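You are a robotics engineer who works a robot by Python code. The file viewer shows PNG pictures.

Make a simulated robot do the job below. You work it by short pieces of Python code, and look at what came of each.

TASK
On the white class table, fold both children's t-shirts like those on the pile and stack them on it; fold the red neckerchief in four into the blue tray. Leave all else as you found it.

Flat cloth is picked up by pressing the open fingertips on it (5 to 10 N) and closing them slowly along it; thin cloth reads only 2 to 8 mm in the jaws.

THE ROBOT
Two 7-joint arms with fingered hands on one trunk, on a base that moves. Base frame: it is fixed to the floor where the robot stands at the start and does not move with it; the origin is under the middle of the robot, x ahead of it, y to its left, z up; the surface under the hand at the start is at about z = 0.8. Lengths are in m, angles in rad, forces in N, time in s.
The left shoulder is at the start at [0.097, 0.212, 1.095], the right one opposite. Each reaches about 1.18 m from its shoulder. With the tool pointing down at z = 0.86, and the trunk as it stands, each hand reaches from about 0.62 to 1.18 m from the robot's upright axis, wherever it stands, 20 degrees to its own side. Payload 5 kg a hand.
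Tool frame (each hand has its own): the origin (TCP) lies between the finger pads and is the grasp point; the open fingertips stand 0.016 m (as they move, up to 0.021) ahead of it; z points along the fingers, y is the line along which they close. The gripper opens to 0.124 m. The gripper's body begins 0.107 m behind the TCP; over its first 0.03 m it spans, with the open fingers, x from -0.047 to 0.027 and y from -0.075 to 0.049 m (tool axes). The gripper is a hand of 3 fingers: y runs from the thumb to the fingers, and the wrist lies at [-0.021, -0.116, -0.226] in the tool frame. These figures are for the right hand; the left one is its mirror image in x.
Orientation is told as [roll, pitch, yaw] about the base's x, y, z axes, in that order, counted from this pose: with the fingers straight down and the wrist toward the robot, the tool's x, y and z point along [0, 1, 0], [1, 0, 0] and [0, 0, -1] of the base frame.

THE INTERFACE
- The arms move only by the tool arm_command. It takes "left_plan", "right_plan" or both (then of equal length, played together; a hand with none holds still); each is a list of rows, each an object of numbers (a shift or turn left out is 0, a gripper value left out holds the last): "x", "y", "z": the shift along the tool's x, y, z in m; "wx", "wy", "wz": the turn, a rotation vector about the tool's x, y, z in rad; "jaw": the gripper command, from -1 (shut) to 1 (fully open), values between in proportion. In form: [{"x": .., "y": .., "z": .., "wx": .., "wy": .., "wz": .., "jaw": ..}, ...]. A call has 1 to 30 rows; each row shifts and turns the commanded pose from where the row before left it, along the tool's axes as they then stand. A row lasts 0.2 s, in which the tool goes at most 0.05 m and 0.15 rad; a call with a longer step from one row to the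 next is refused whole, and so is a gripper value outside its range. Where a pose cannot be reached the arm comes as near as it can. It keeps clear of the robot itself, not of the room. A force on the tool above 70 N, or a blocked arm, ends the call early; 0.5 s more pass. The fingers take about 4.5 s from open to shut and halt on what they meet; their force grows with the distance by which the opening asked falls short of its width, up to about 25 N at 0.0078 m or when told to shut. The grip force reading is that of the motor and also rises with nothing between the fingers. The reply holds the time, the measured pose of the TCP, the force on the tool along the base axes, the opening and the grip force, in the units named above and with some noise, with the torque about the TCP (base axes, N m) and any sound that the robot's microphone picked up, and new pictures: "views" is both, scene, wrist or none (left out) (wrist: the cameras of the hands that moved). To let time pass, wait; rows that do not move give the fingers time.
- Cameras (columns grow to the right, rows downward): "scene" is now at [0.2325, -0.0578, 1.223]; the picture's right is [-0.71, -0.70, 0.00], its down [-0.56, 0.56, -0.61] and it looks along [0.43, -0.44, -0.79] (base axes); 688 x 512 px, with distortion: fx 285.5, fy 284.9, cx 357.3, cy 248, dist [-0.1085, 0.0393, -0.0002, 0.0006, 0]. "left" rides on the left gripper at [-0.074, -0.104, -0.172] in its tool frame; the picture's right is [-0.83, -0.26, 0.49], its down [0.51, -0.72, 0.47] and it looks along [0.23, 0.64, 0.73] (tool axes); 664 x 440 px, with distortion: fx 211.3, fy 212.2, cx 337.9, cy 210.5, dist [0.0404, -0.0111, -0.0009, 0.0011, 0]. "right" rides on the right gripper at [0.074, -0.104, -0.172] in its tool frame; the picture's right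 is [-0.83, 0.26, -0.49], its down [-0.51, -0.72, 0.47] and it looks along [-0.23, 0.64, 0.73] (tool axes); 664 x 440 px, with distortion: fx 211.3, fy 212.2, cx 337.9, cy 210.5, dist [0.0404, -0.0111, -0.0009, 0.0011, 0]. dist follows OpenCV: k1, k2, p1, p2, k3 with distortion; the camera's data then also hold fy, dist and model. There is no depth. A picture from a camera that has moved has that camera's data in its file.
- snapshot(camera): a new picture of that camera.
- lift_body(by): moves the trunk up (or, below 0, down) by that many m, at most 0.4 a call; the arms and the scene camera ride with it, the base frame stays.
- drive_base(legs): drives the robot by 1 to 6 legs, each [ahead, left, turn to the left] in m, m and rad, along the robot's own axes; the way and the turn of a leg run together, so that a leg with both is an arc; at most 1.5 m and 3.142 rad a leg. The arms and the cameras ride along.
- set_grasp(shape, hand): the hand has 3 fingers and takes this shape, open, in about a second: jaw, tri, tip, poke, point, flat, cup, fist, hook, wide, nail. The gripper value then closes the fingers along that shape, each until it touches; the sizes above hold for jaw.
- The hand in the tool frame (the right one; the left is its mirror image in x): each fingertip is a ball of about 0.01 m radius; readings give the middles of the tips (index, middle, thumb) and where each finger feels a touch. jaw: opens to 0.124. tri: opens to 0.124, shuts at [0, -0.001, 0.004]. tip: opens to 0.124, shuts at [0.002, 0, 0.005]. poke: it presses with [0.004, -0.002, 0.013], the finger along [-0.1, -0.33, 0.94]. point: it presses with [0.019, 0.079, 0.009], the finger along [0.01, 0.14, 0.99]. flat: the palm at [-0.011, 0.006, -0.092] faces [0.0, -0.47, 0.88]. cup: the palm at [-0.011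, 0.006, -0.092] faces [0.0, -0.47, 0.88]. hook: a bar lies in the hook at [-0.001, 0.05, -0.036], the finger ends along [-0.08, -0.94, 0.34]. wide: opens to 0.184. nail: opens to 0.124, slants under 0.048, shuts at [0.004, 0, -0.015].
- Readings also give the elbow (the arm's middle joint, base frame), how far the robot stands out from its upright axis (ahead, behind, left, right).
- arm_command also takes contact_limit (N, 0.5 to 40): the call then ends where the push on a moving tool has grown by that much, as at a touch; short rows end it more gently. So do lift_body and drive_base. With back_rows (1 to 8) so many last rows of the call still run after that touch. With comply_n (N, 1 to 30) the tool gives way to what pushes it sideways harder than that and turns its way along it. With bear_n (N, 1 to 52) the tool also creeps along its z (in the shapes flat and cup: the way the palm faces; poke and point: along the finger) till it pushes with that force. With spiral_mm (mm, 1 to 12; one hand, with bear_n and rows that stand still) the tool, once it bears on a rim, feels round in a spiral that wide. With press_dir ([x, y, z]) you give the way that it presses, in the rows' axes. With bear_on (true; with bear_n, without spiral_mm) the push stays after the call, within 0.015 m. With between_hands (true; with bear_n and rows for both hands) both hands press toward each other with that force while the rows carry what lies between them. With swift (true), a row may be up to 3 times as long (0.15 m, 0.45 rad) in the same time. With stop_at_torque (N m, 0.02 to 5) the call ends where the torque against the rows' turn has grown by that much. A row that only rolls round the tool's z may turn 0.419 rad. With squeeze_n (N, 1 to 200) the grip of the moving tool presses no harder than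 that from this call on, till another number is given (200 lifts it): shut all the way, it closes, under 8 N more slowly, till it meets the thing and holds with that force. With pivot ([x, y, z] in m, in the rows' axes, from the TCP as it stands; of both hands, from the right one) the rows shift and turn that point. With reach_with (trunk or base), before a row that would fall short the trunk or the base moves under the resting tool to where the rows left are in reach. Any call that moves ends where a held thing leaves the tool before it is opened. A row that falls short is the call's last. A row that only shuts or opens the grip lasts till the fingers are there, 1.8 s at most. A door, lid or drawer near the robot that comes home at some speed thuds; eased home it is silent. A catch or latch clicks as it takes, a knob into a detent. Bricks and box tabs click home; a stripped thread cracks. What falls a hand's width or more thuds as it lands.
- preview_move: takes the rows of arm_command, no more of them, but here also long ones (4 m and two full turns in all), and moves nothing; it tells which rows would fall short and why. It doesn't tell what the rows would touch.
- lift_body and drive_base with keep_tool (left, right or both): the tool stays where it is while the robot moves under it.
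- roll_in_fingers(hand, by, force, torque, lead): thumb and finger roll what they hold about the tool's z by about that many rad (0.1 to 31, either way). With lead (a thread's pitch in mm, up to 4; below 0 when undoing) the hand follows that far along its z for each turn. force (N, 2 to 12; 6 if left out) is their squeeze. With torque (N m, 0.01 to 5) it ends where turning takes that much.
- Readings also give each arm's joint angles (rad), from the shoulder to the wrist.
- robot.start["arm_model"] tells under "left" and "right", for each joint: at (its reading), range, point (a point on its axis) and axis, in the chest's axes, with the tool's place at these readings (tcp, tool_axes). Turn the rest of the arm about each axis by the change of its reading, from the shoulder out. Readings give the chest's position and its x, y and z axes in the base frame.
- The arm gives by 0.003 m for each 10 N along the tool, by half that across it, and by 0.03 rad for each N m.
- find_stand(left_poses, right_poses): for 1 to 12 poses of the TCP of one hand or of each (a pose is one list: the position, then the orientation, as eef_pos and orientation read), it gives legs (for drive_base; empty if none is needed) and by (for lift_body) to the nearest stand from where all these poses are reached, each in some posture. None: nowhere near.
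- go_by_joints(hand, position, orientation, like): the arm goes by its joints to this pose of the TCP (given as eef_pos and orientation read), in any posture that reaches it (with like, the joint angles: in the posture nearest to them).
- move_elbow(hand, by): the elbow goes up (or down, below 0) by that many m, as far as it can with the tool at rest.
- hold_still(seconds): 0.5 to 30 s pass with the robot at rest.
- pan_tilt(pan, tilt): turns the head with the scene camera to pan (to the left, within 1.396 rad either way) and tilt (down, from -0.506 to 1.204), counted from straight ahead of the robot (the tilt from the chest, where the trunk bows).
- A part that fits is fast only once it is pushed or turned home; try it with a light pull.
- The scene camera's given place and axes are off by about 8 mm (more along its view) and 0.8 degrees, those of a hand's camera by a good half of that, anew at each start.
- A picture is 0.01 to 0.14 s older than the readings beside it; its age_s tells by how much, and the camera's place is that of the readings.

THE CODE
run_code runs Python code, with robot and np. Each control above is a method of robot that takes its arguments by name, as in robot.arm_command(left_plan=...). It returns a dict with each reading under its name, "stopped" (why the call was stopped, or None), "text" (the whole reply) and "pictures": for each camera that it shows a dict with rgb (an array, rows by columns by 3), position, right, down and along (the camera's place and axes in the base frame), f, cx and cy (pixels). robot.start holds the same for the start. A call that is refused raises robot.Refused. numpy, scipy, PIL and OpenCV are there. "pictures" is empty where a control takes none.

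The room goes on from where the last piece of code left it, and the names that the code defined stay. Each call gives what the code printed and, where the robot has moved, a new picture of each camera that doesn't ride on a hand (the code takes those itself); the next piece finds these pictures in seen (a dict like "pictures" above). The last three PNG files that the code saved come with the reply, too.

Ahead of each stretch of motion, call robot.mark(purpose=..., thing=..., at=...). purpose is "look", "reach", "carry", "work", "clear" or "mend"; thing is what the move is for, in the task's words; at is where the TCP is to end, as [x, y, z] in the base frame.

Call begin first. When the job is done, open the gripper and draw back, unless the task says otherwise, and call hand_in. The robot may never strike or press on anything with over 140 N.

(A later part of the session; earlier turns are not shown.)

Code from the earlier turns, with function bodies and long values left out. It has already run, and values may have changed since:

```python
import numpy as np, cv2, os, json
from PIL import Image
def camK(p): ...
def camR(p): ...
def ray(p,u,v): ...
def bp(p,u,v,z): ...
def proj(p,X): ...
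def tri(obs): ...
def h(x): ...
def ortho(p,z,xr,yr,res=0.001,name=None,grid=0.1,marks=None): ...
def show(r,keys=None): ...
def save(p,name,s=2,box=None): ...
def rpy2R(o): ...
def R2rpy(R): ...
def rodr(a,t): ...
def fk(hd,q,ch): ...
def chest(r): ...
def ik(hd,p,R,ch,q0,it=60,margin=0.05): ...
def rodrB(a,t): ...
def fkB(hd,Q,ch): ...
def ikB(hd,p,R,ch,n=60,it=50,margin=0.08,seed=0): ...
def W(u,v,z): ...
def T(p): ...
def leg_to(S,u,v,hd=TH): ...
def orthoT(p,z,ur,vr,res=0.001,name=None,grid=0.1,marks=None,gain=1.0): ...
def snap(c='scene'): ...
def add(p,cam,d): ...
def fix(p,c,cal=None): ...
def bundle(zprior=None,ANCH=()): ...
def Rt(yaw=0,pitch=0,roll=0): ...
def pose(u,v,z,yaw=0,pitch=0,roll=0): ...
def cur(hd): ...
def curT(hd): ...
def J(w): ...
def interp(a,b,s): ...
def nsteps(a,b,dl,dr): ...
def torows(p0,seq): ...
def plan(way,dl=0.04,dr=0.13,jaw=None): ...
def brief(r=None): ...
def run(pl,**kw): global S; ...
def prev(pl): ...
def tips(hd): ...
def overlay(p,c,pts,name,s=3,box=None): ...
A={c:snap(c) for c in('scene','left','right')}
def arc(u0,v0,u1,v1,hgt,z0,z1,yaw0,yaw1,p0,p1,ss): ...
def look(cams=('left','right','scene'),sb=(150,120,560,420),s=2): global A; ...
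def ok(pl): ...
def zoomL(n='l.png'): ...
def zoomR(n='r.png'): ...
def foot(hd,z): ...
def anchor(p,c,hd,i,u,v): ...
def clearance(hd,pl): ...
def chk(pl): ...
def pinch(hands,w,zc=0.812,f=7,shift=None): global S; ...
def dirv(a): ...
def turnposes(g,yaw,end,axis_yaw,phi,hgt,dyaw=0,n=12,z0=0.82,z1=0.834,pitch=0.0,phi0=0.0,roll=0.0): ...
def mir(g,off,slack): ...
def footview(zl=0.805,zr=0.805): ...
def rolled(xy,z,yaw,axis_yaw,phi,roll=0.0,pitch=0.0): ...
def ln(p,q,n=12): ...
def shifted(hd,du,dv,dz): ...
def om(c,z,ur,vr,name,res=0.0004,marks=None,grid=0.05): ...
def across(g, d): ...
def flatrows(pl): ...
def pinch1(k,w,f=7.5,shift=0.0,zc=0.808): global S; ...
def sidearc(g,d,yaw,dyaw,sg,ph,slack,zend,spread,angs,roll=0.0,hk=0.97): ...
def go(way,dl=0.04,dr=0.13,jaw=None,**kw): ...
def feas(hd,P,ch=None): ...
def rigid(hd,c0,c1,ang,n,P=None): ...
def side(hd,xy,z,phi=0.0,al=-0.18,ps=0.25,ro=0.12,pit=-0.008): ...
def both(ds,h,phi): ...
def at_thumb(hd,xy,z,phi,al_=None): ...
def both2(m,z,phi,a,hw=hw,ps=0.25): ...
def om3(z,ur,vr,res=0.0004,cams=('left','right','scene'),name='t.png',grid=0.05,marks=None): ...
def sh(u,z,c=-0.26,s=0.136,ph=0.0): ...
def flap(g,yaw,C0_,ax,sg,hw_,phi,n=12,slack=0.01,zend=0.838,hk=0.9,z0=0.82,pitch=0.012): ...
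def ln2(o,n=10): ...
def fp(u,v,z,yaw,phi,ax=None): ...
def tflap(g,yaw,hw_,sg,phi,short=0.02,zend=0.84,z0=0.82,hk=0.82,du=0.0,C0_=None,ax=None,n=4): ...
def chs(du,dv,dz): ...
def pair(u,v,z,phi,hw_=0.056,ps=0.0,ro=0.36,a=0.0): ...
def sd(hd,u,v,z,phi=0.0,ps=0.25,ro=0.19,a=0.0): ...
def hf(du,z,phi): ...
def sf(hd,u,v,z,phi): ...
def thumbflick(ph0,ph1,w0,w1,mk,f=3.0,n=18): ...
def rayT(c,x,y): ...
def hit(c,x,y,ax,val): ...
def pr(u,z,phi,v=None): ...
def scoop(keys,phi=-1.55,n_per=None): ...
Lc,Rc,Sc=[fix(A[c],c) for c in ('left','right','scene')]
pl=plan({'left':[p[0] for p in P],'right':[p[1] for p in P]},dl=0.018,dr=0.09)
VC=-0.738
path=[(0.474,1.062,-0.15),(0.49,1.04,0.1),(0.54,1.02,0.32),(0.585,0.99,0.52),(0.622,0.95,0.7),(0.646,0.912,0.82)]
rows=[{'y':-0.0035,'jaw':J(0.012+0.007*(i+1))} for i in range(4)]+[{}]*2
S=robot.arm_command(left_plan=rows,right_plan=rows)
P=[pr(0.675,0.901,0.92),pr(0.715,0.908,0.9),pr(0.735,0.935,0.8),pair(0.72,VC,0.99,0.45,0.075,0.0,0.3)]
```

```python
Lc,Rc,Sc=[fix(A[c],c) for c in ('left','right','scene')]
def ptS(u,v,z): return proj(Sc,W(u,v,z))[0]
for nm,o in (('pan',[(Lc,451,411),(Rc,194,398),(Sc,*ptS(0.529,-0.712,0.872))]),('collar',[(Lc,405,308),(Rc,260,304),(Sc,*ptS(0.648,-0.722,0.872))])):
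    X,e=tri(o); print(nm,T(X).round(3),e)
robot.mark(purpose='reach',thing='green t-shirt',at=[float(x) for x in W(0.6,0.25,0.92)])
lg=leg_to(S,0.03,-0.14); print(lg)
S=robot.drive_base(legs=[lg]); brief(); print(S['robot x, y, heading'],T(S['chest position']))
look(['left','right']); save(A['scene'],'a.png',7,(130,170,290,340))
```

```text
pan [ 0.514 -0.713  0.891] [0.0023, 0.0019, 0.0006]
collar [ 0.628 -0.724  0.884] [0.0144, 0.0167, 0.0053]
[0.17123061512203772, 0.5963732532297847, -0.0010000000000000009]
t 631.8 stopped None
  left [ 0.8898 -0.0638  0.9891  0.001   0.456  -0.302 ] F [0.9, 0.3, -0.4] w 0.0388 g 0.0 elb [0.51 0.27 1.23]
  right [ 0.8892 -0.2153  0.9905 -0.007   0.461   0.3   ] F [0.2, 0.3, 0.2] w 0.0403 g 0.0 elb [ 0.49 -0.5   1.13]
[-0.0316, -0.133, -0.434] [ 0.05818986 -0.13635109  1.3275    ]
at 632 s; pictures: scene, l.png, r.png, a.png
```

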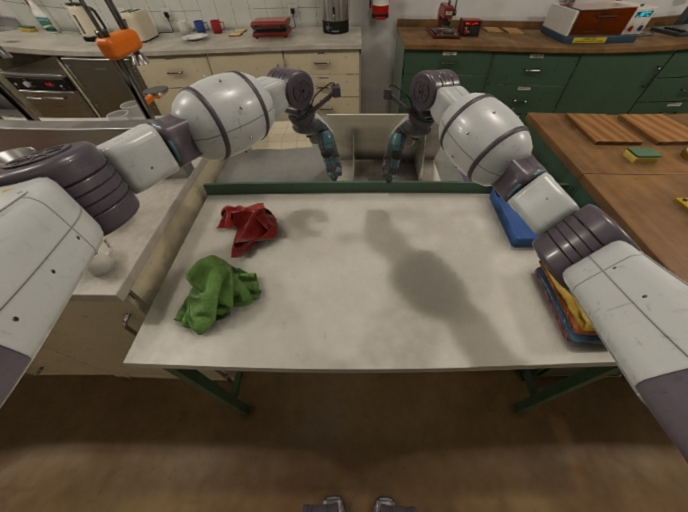

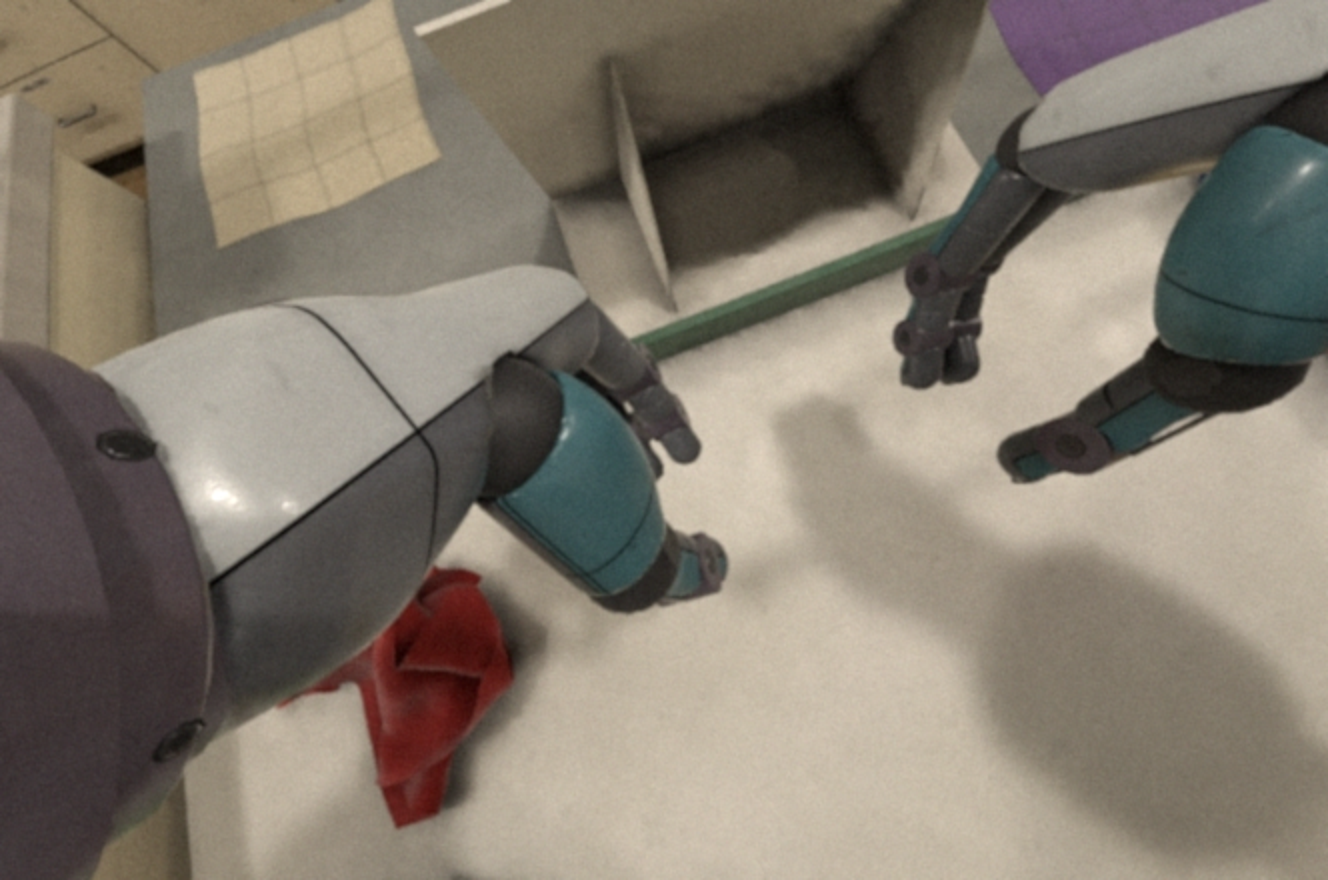

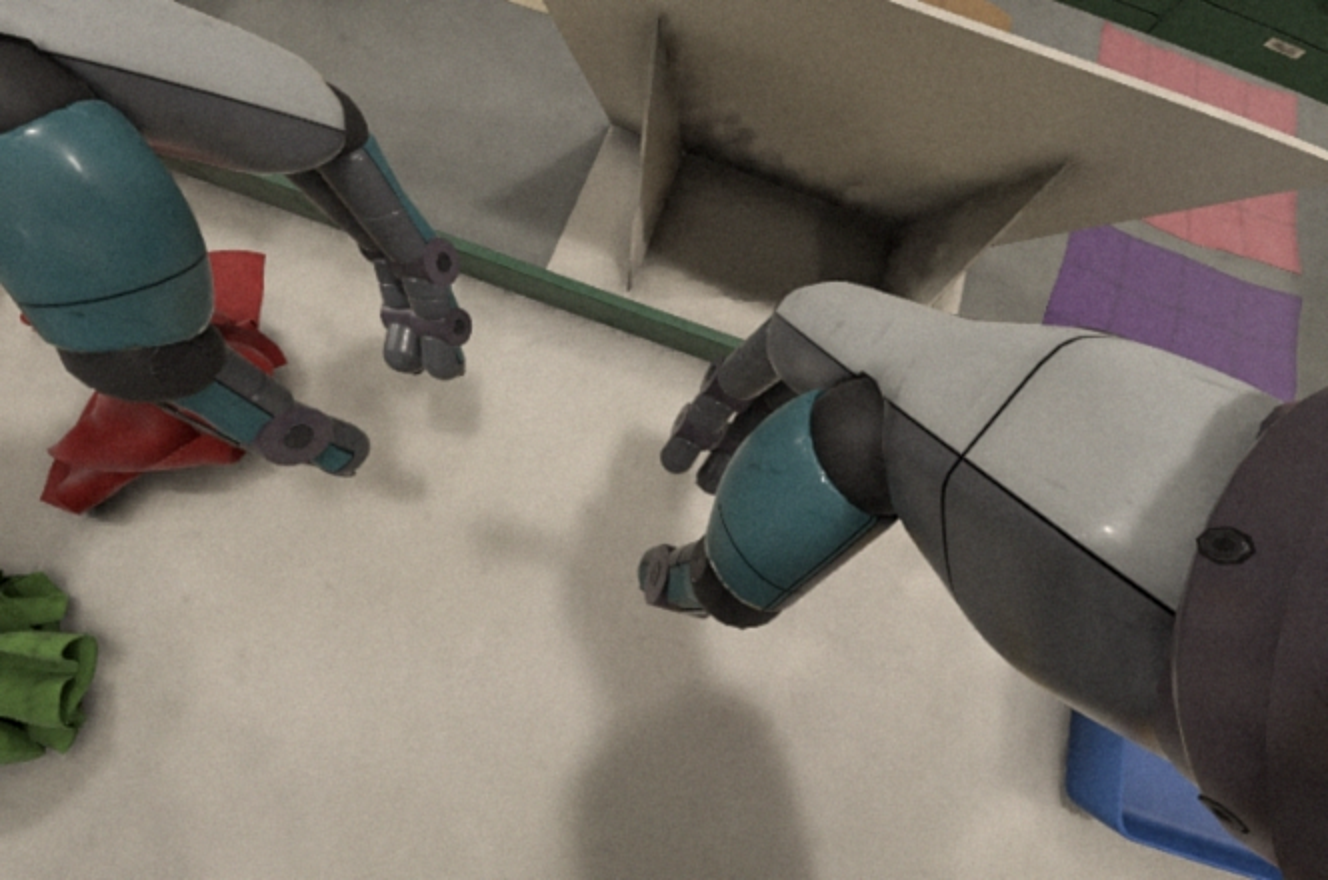

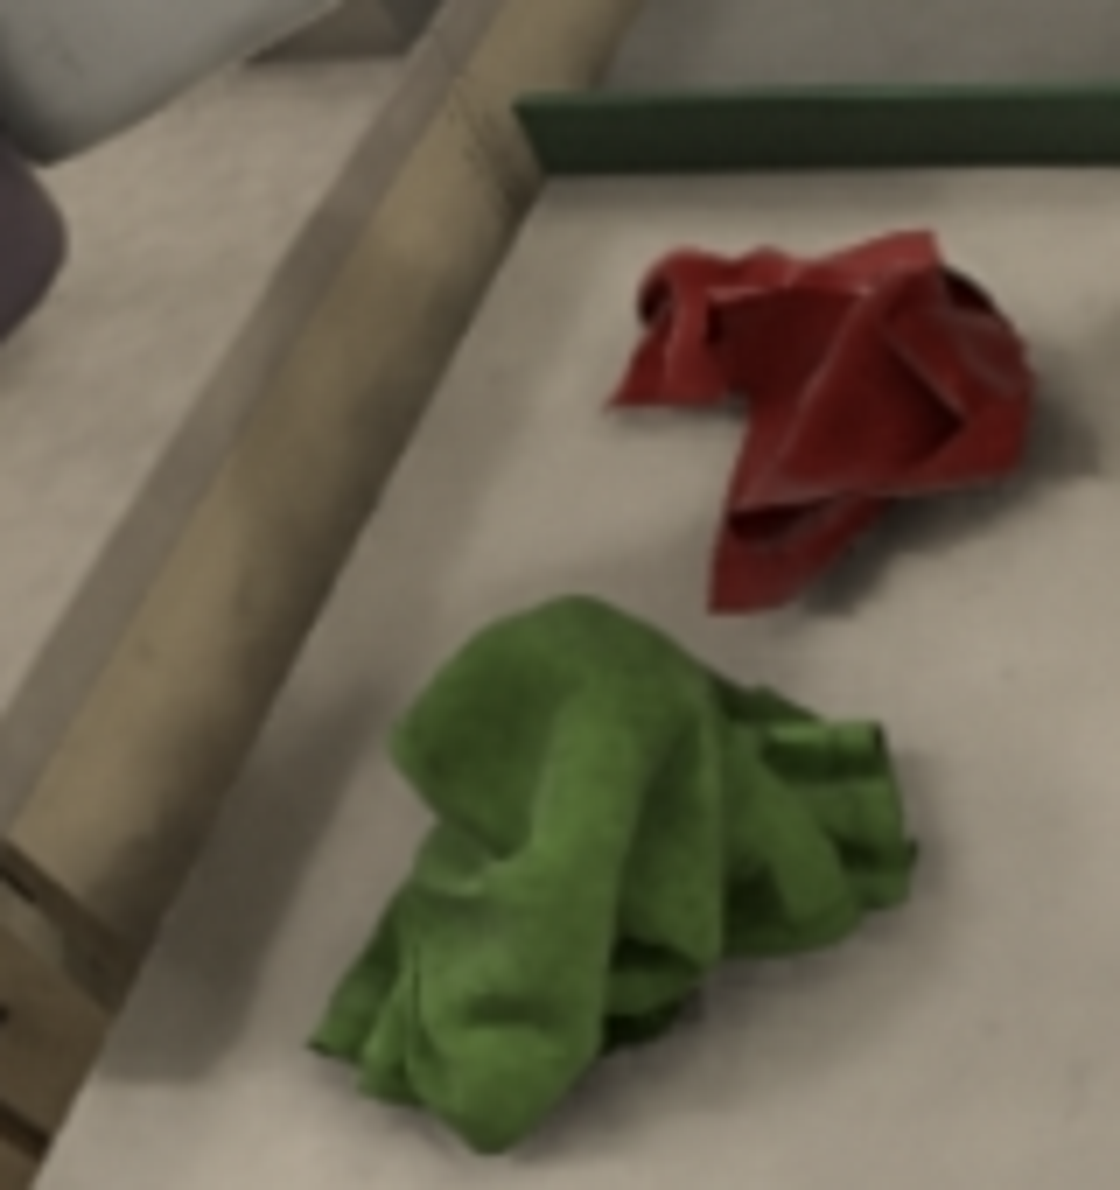

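```python
way={'left':[pose(0.72,0.16,1.0,-0.1,0.2,-0.15),pose(0.57,0.345,0.96,-0.25,0.0,-0.05)],'right':[pose(0.76,-0.08,0.97,0.2,0.25,0.2),pose(0.66,0.03,0.91,0.45,0.05,0.1)]}
go(way,dl=0.04,jaw={'left':J(0.05),'right':J(0.05)})
look(['left','right'])
```

```text
reach True {'left': (0.121, 'palm', 'mug', 14), 'right': (0.15, 'elbow', 'table', 14)}
t 635.4 stopped None
  left [ 0.5713  0.3451  0.9594 -0.25   -0.003  -0.049 ] F [0.2, -0.4, -0.5] w 0.0467 g 0.1 elb [0.07 0.56 1.33]
  right [0.6609 0.0303 0.9095 0.446  0.047  0.101 ] F [0.2, 0.5, 0.1] w 0.049 g 0.1 elb [ 0.44 -0.46  1.03]
at 635 s; pictures: scene, l.png, r.png
```

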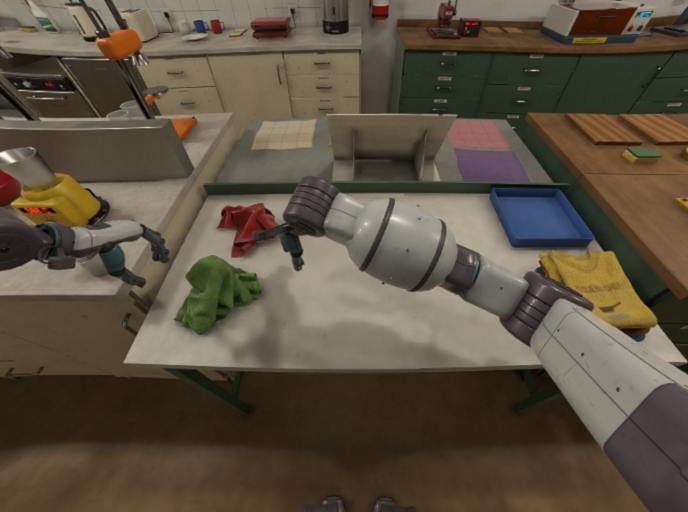

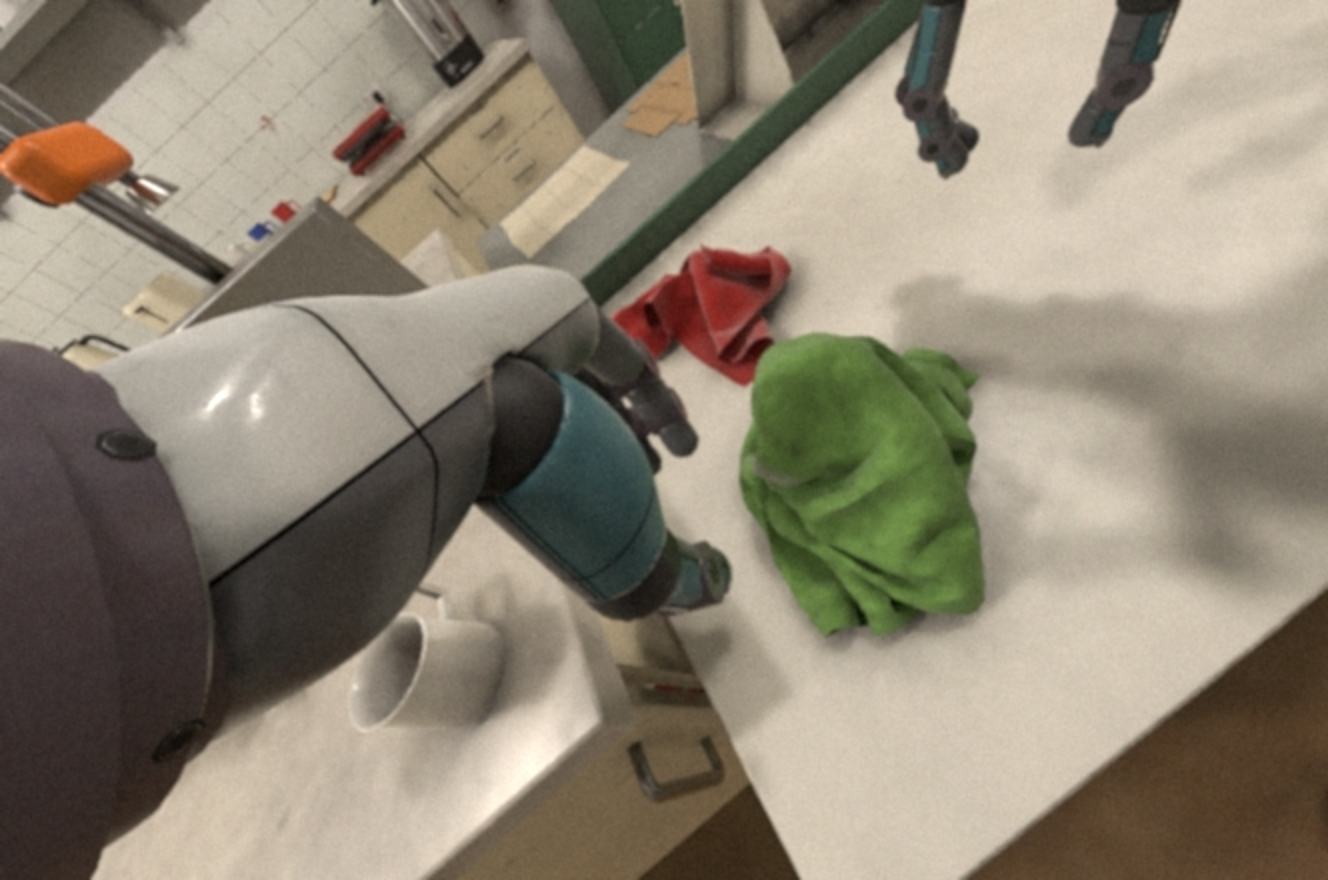

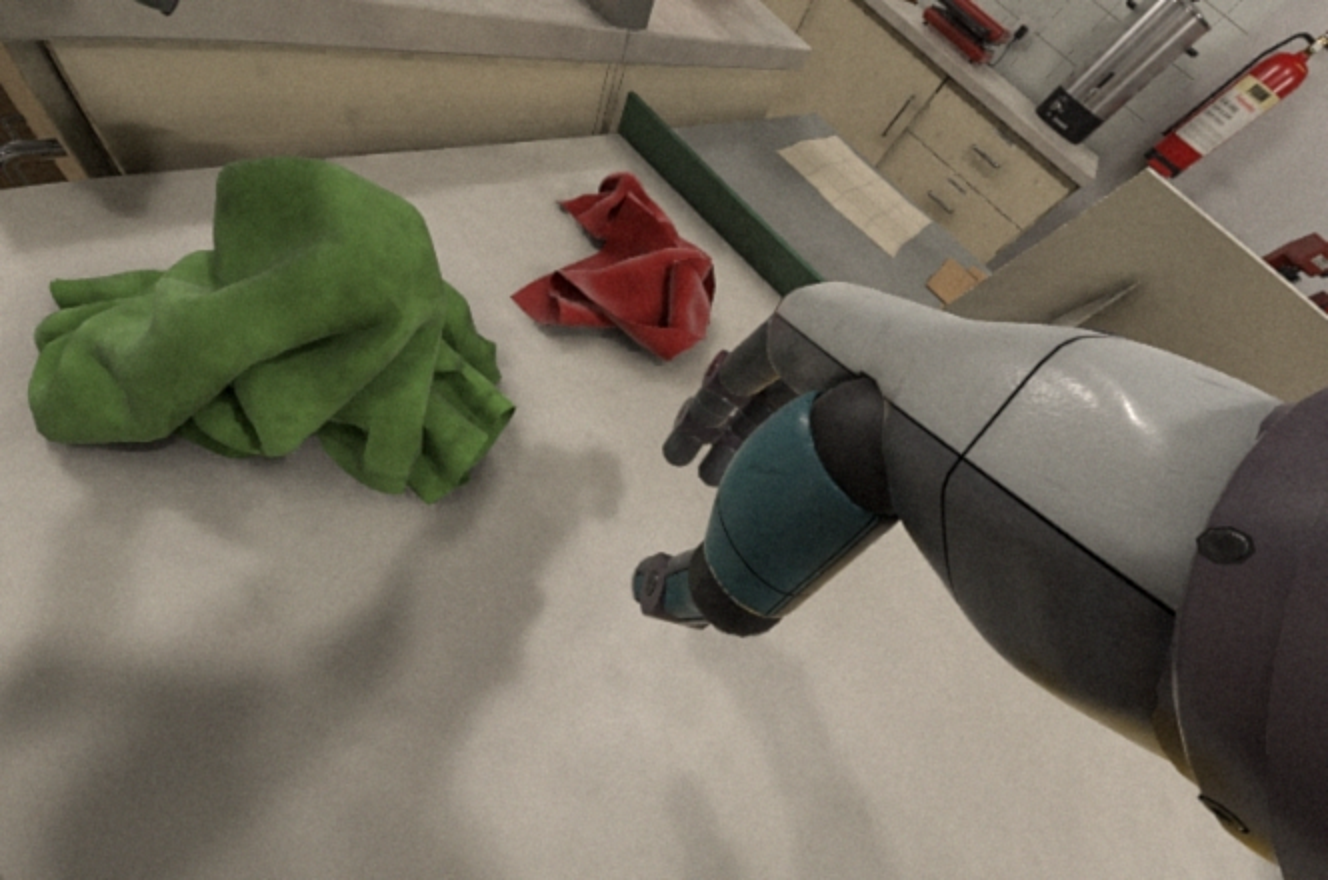

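```python
def savez(p,name,s,box,g=1.25):
    a=p['rgb'][box[1]:box[3],box[0]:box[2]].astype(float)
    a=np.clip(a*g,0,255).astype(np.uint8)
    Image.fromarray(a).resize((int(a.shape[1]*s),int(a.shape[0]*s)),Image.LANCZOS).save(name)
def avg(c,n=4):
    ps=[snap(c) for _ in range(n)]; p=dict(ps[-1]); p['rgb']=np.mean([q['rgb'] for q in ps],0).round().astype(np.uint8); return p
A={c:avg(c) for c in('scene','left','right')}
savez(A['left'],'l.png',7,(355,155,505,330),1.5); savez(A['right'],'r.png',6,(5,70,270,260),1.7); savez(A['scene'],'a.png',11,(168,248,268,340),1.7)
```

```text
at 635 s; pictures: l.png, r.png, a.png
```

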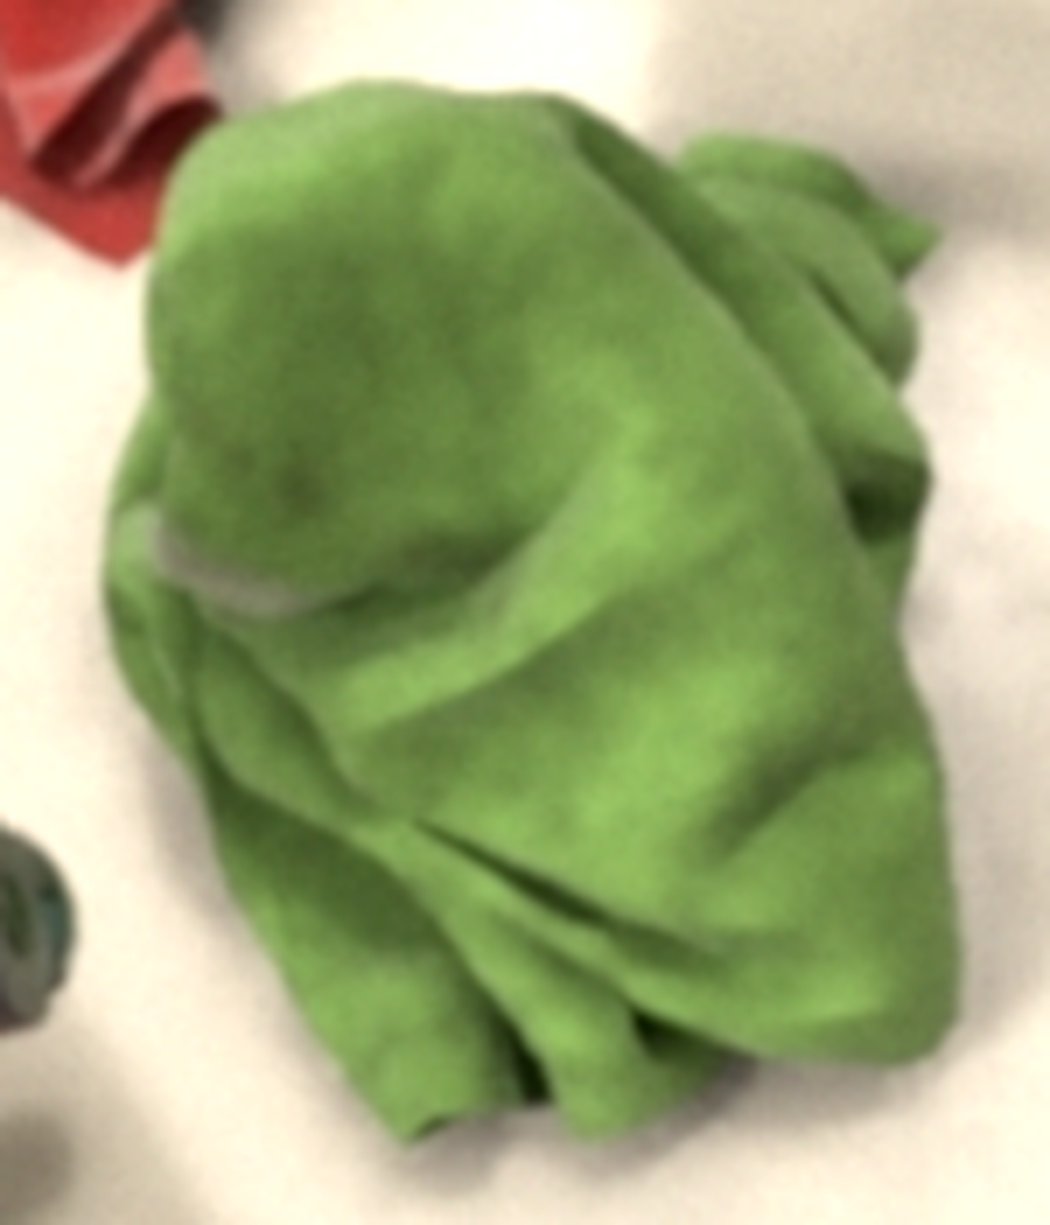

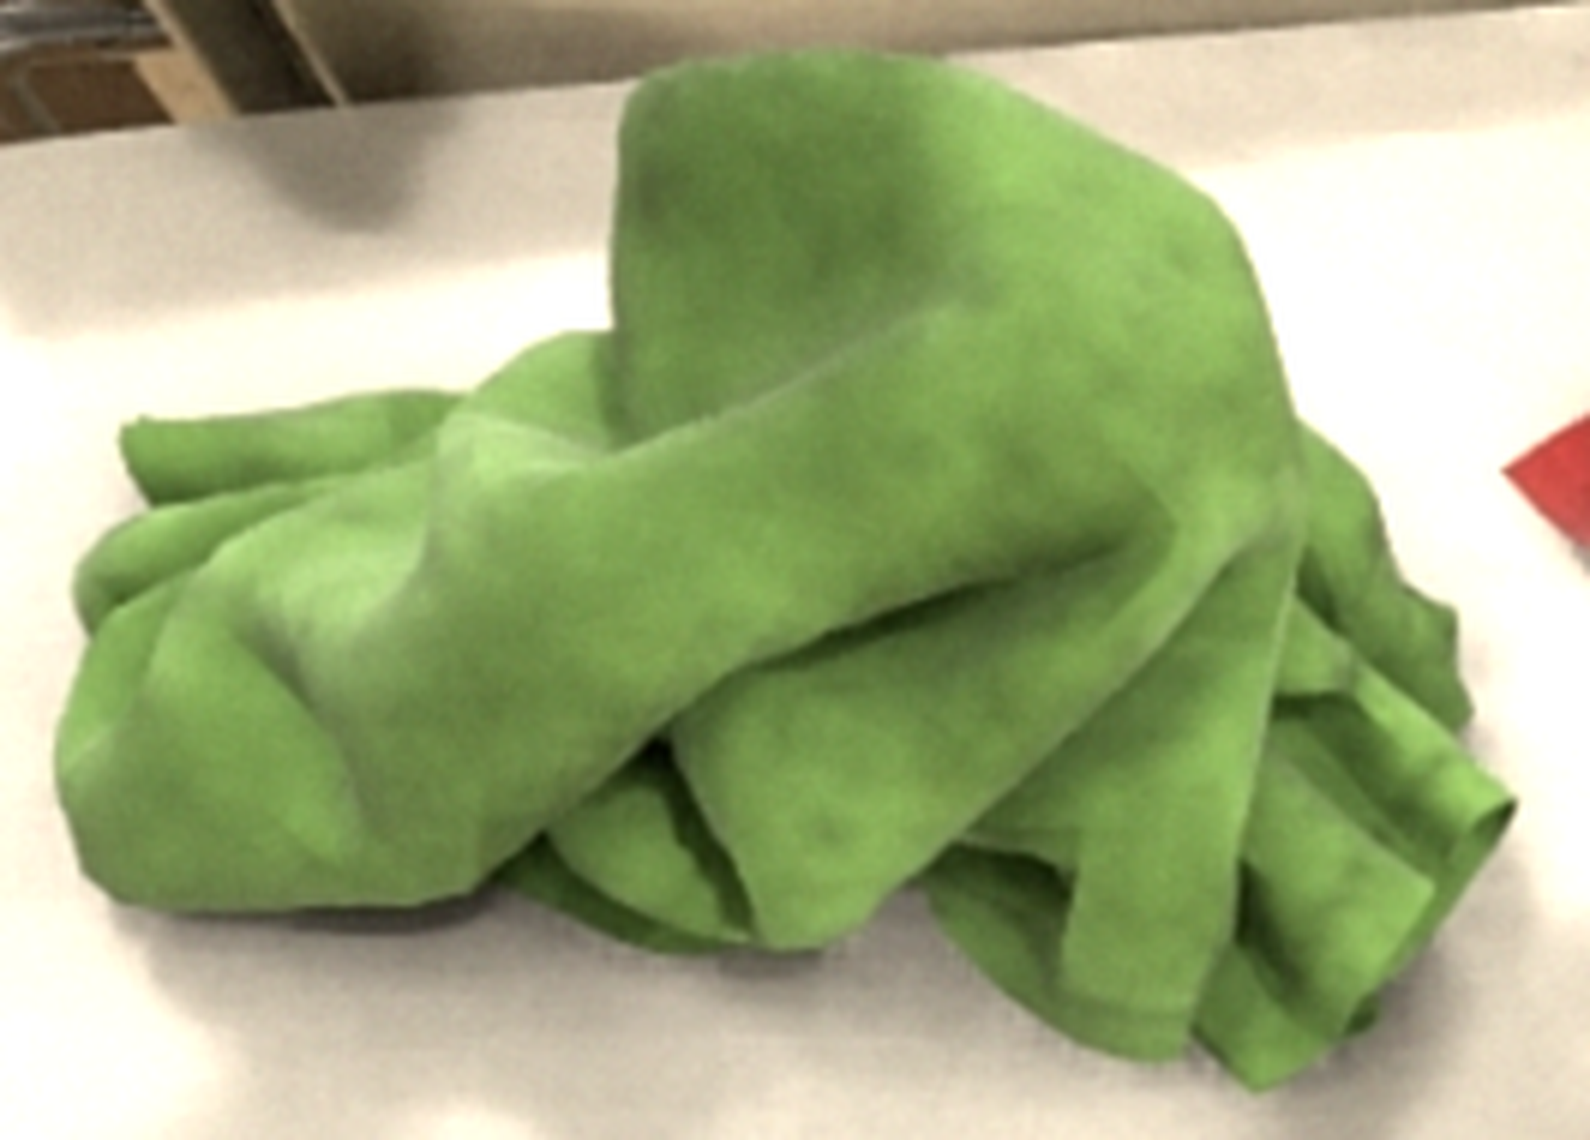

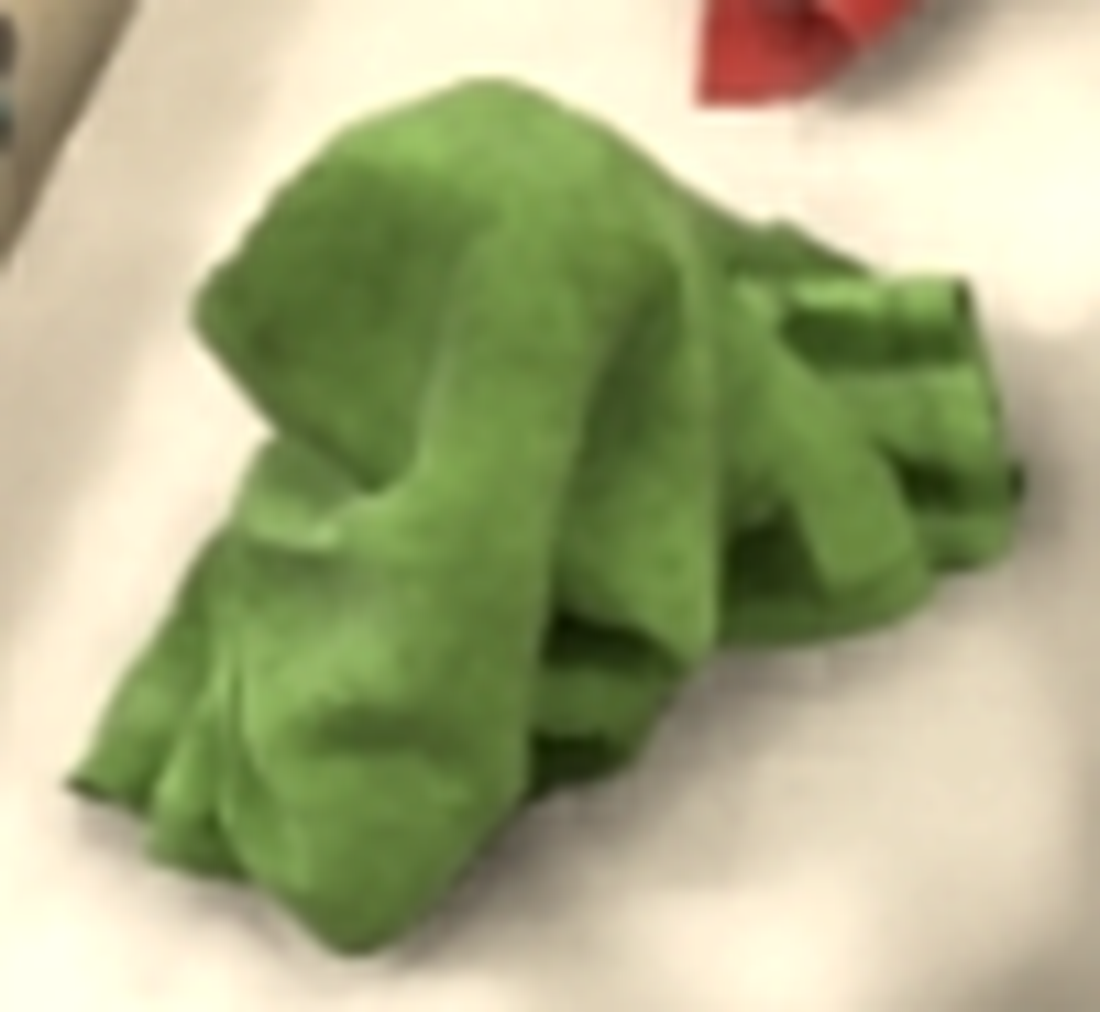

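```python
Lc,Rc,Sc=[fix(A[c],c) for c in ('left','right','scene')]
zl=lambda x,y:(Lc,355+x/7,155+y/7); zr=lambda x,y:(Rc,5+x/6,70+y/6); zs=lambda x,y:(Sc,168+x/11,248+y/11)
for nm,o in (('cufftip',[zl(410,1143),zr(130,422),zs(70,783)]),('lobe2',[zl(595,1135),zr(80,585),zs(155,858)]),('nearlump',[zl(940,1040),zr(95,890),zs(350,950)]),('peak',[zl(370,85),zr(880,55),zs(490,80)]),('hem1',[zr(1515,800),zs(965,282)]),('hem2',[zr(1430,885),zs(980,372)]),('hem3',[zr(1260,1090),zs(1005,560),zl(940,235)]),('hem4',[zr(1190,1040),zs(925,575)])):
    X,e=tri(o); print(nm,T(X).round(3),e)
om3(0.825,(0.44,0.80),(0.08,0.42),0.0006)
```

```text
cufftip [0.519 0.343 0.811] [0.0013, 0.0023, 0.0016]
lobe2 [0.502 0.316 0.807] [0.0011, 0.0011, 0.0016]
nearlump [0.484 0.262 0.804] [0.0013, 0.0014, 0.0024]
peak [0.618 0.229 0.942] [0.0079, 0.0067, 0.0107]
hem1 [0.678 0.167 0.793] [0.0015, 0.0015]
hem2 [0.646 0.155 0.798] [0.0005, 0.0005]
hem3 [0.592 0.134 0.799] [0.0018, 0.0019, 0.0007]
hem4 [0.59  0.156 0.792] [0.0025, 0.0025]
at 635 s; pictures: t.png
```

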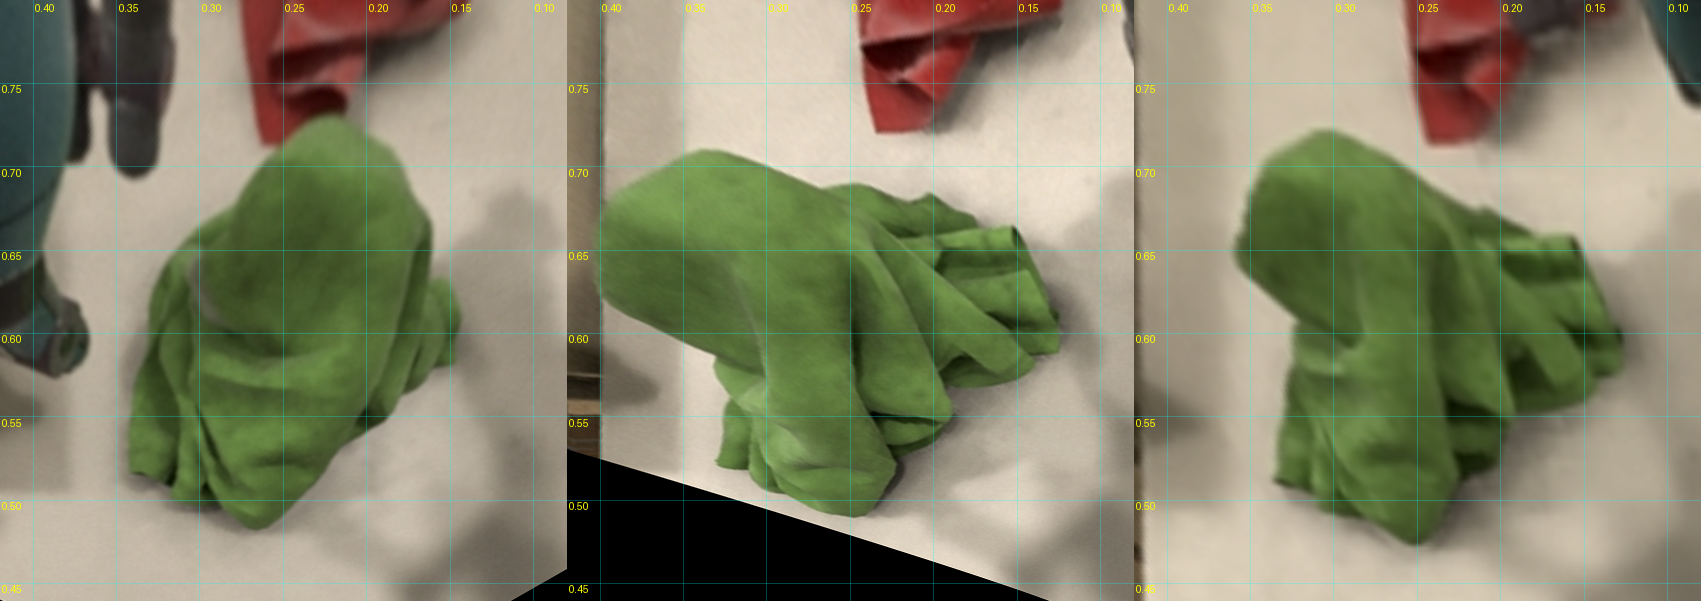

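```python
way={'left':[pose(0.535,0.34,0.90,-0.7,0.0,0.1),pose(0.532,0.338,0.868,-0.8,0.0,0.1)],'right':[pose(0.655,0.12,0.90,0.25,0.012,0.1),pose(0.652,0.16,0.872,0.15,0.012,0.1)]}
go(way,dl=[0.03,0.018],jaw={'left':J(0.036),'right':J(0.04)})
A={c:avg(c,3) for c in('scene','left','right')}
savez(A['left'],'l.png',5,(300,120,560,360),1.4); savez(A['right'],'r.png',5,(130,110,400,360),1.6)
mk=[t[:2] for t in tips('left')]+[t[:2] for t in tips('right')]
om3(0.815,(0.44,0.76),(0.08,0.42),0.0006,marks=mk)
```

```text
reach True {'left': (0.059, 'wrist', 'mug', 6), 'right': (0.124, 'elbow', 'table', 6)}
t 637.9 stopped None
  left [ 0.5315  0.3387  0.8681 -0.794   0.001   0.099 ] F [0.3, -0.1, -0.3] w 0.0342 g 0.0 elb [0.09 0.55 1.32]
  right [0.6517 0.1597 0.8706 0.155  0.014  0.098 ] F [0.0, 0.2, -0.2] w 0.0384 g 0.0 elb [ 0.43 -0.32  1.  ]
at 638 s; pictures: scene, l.png, r.png, t.png
```

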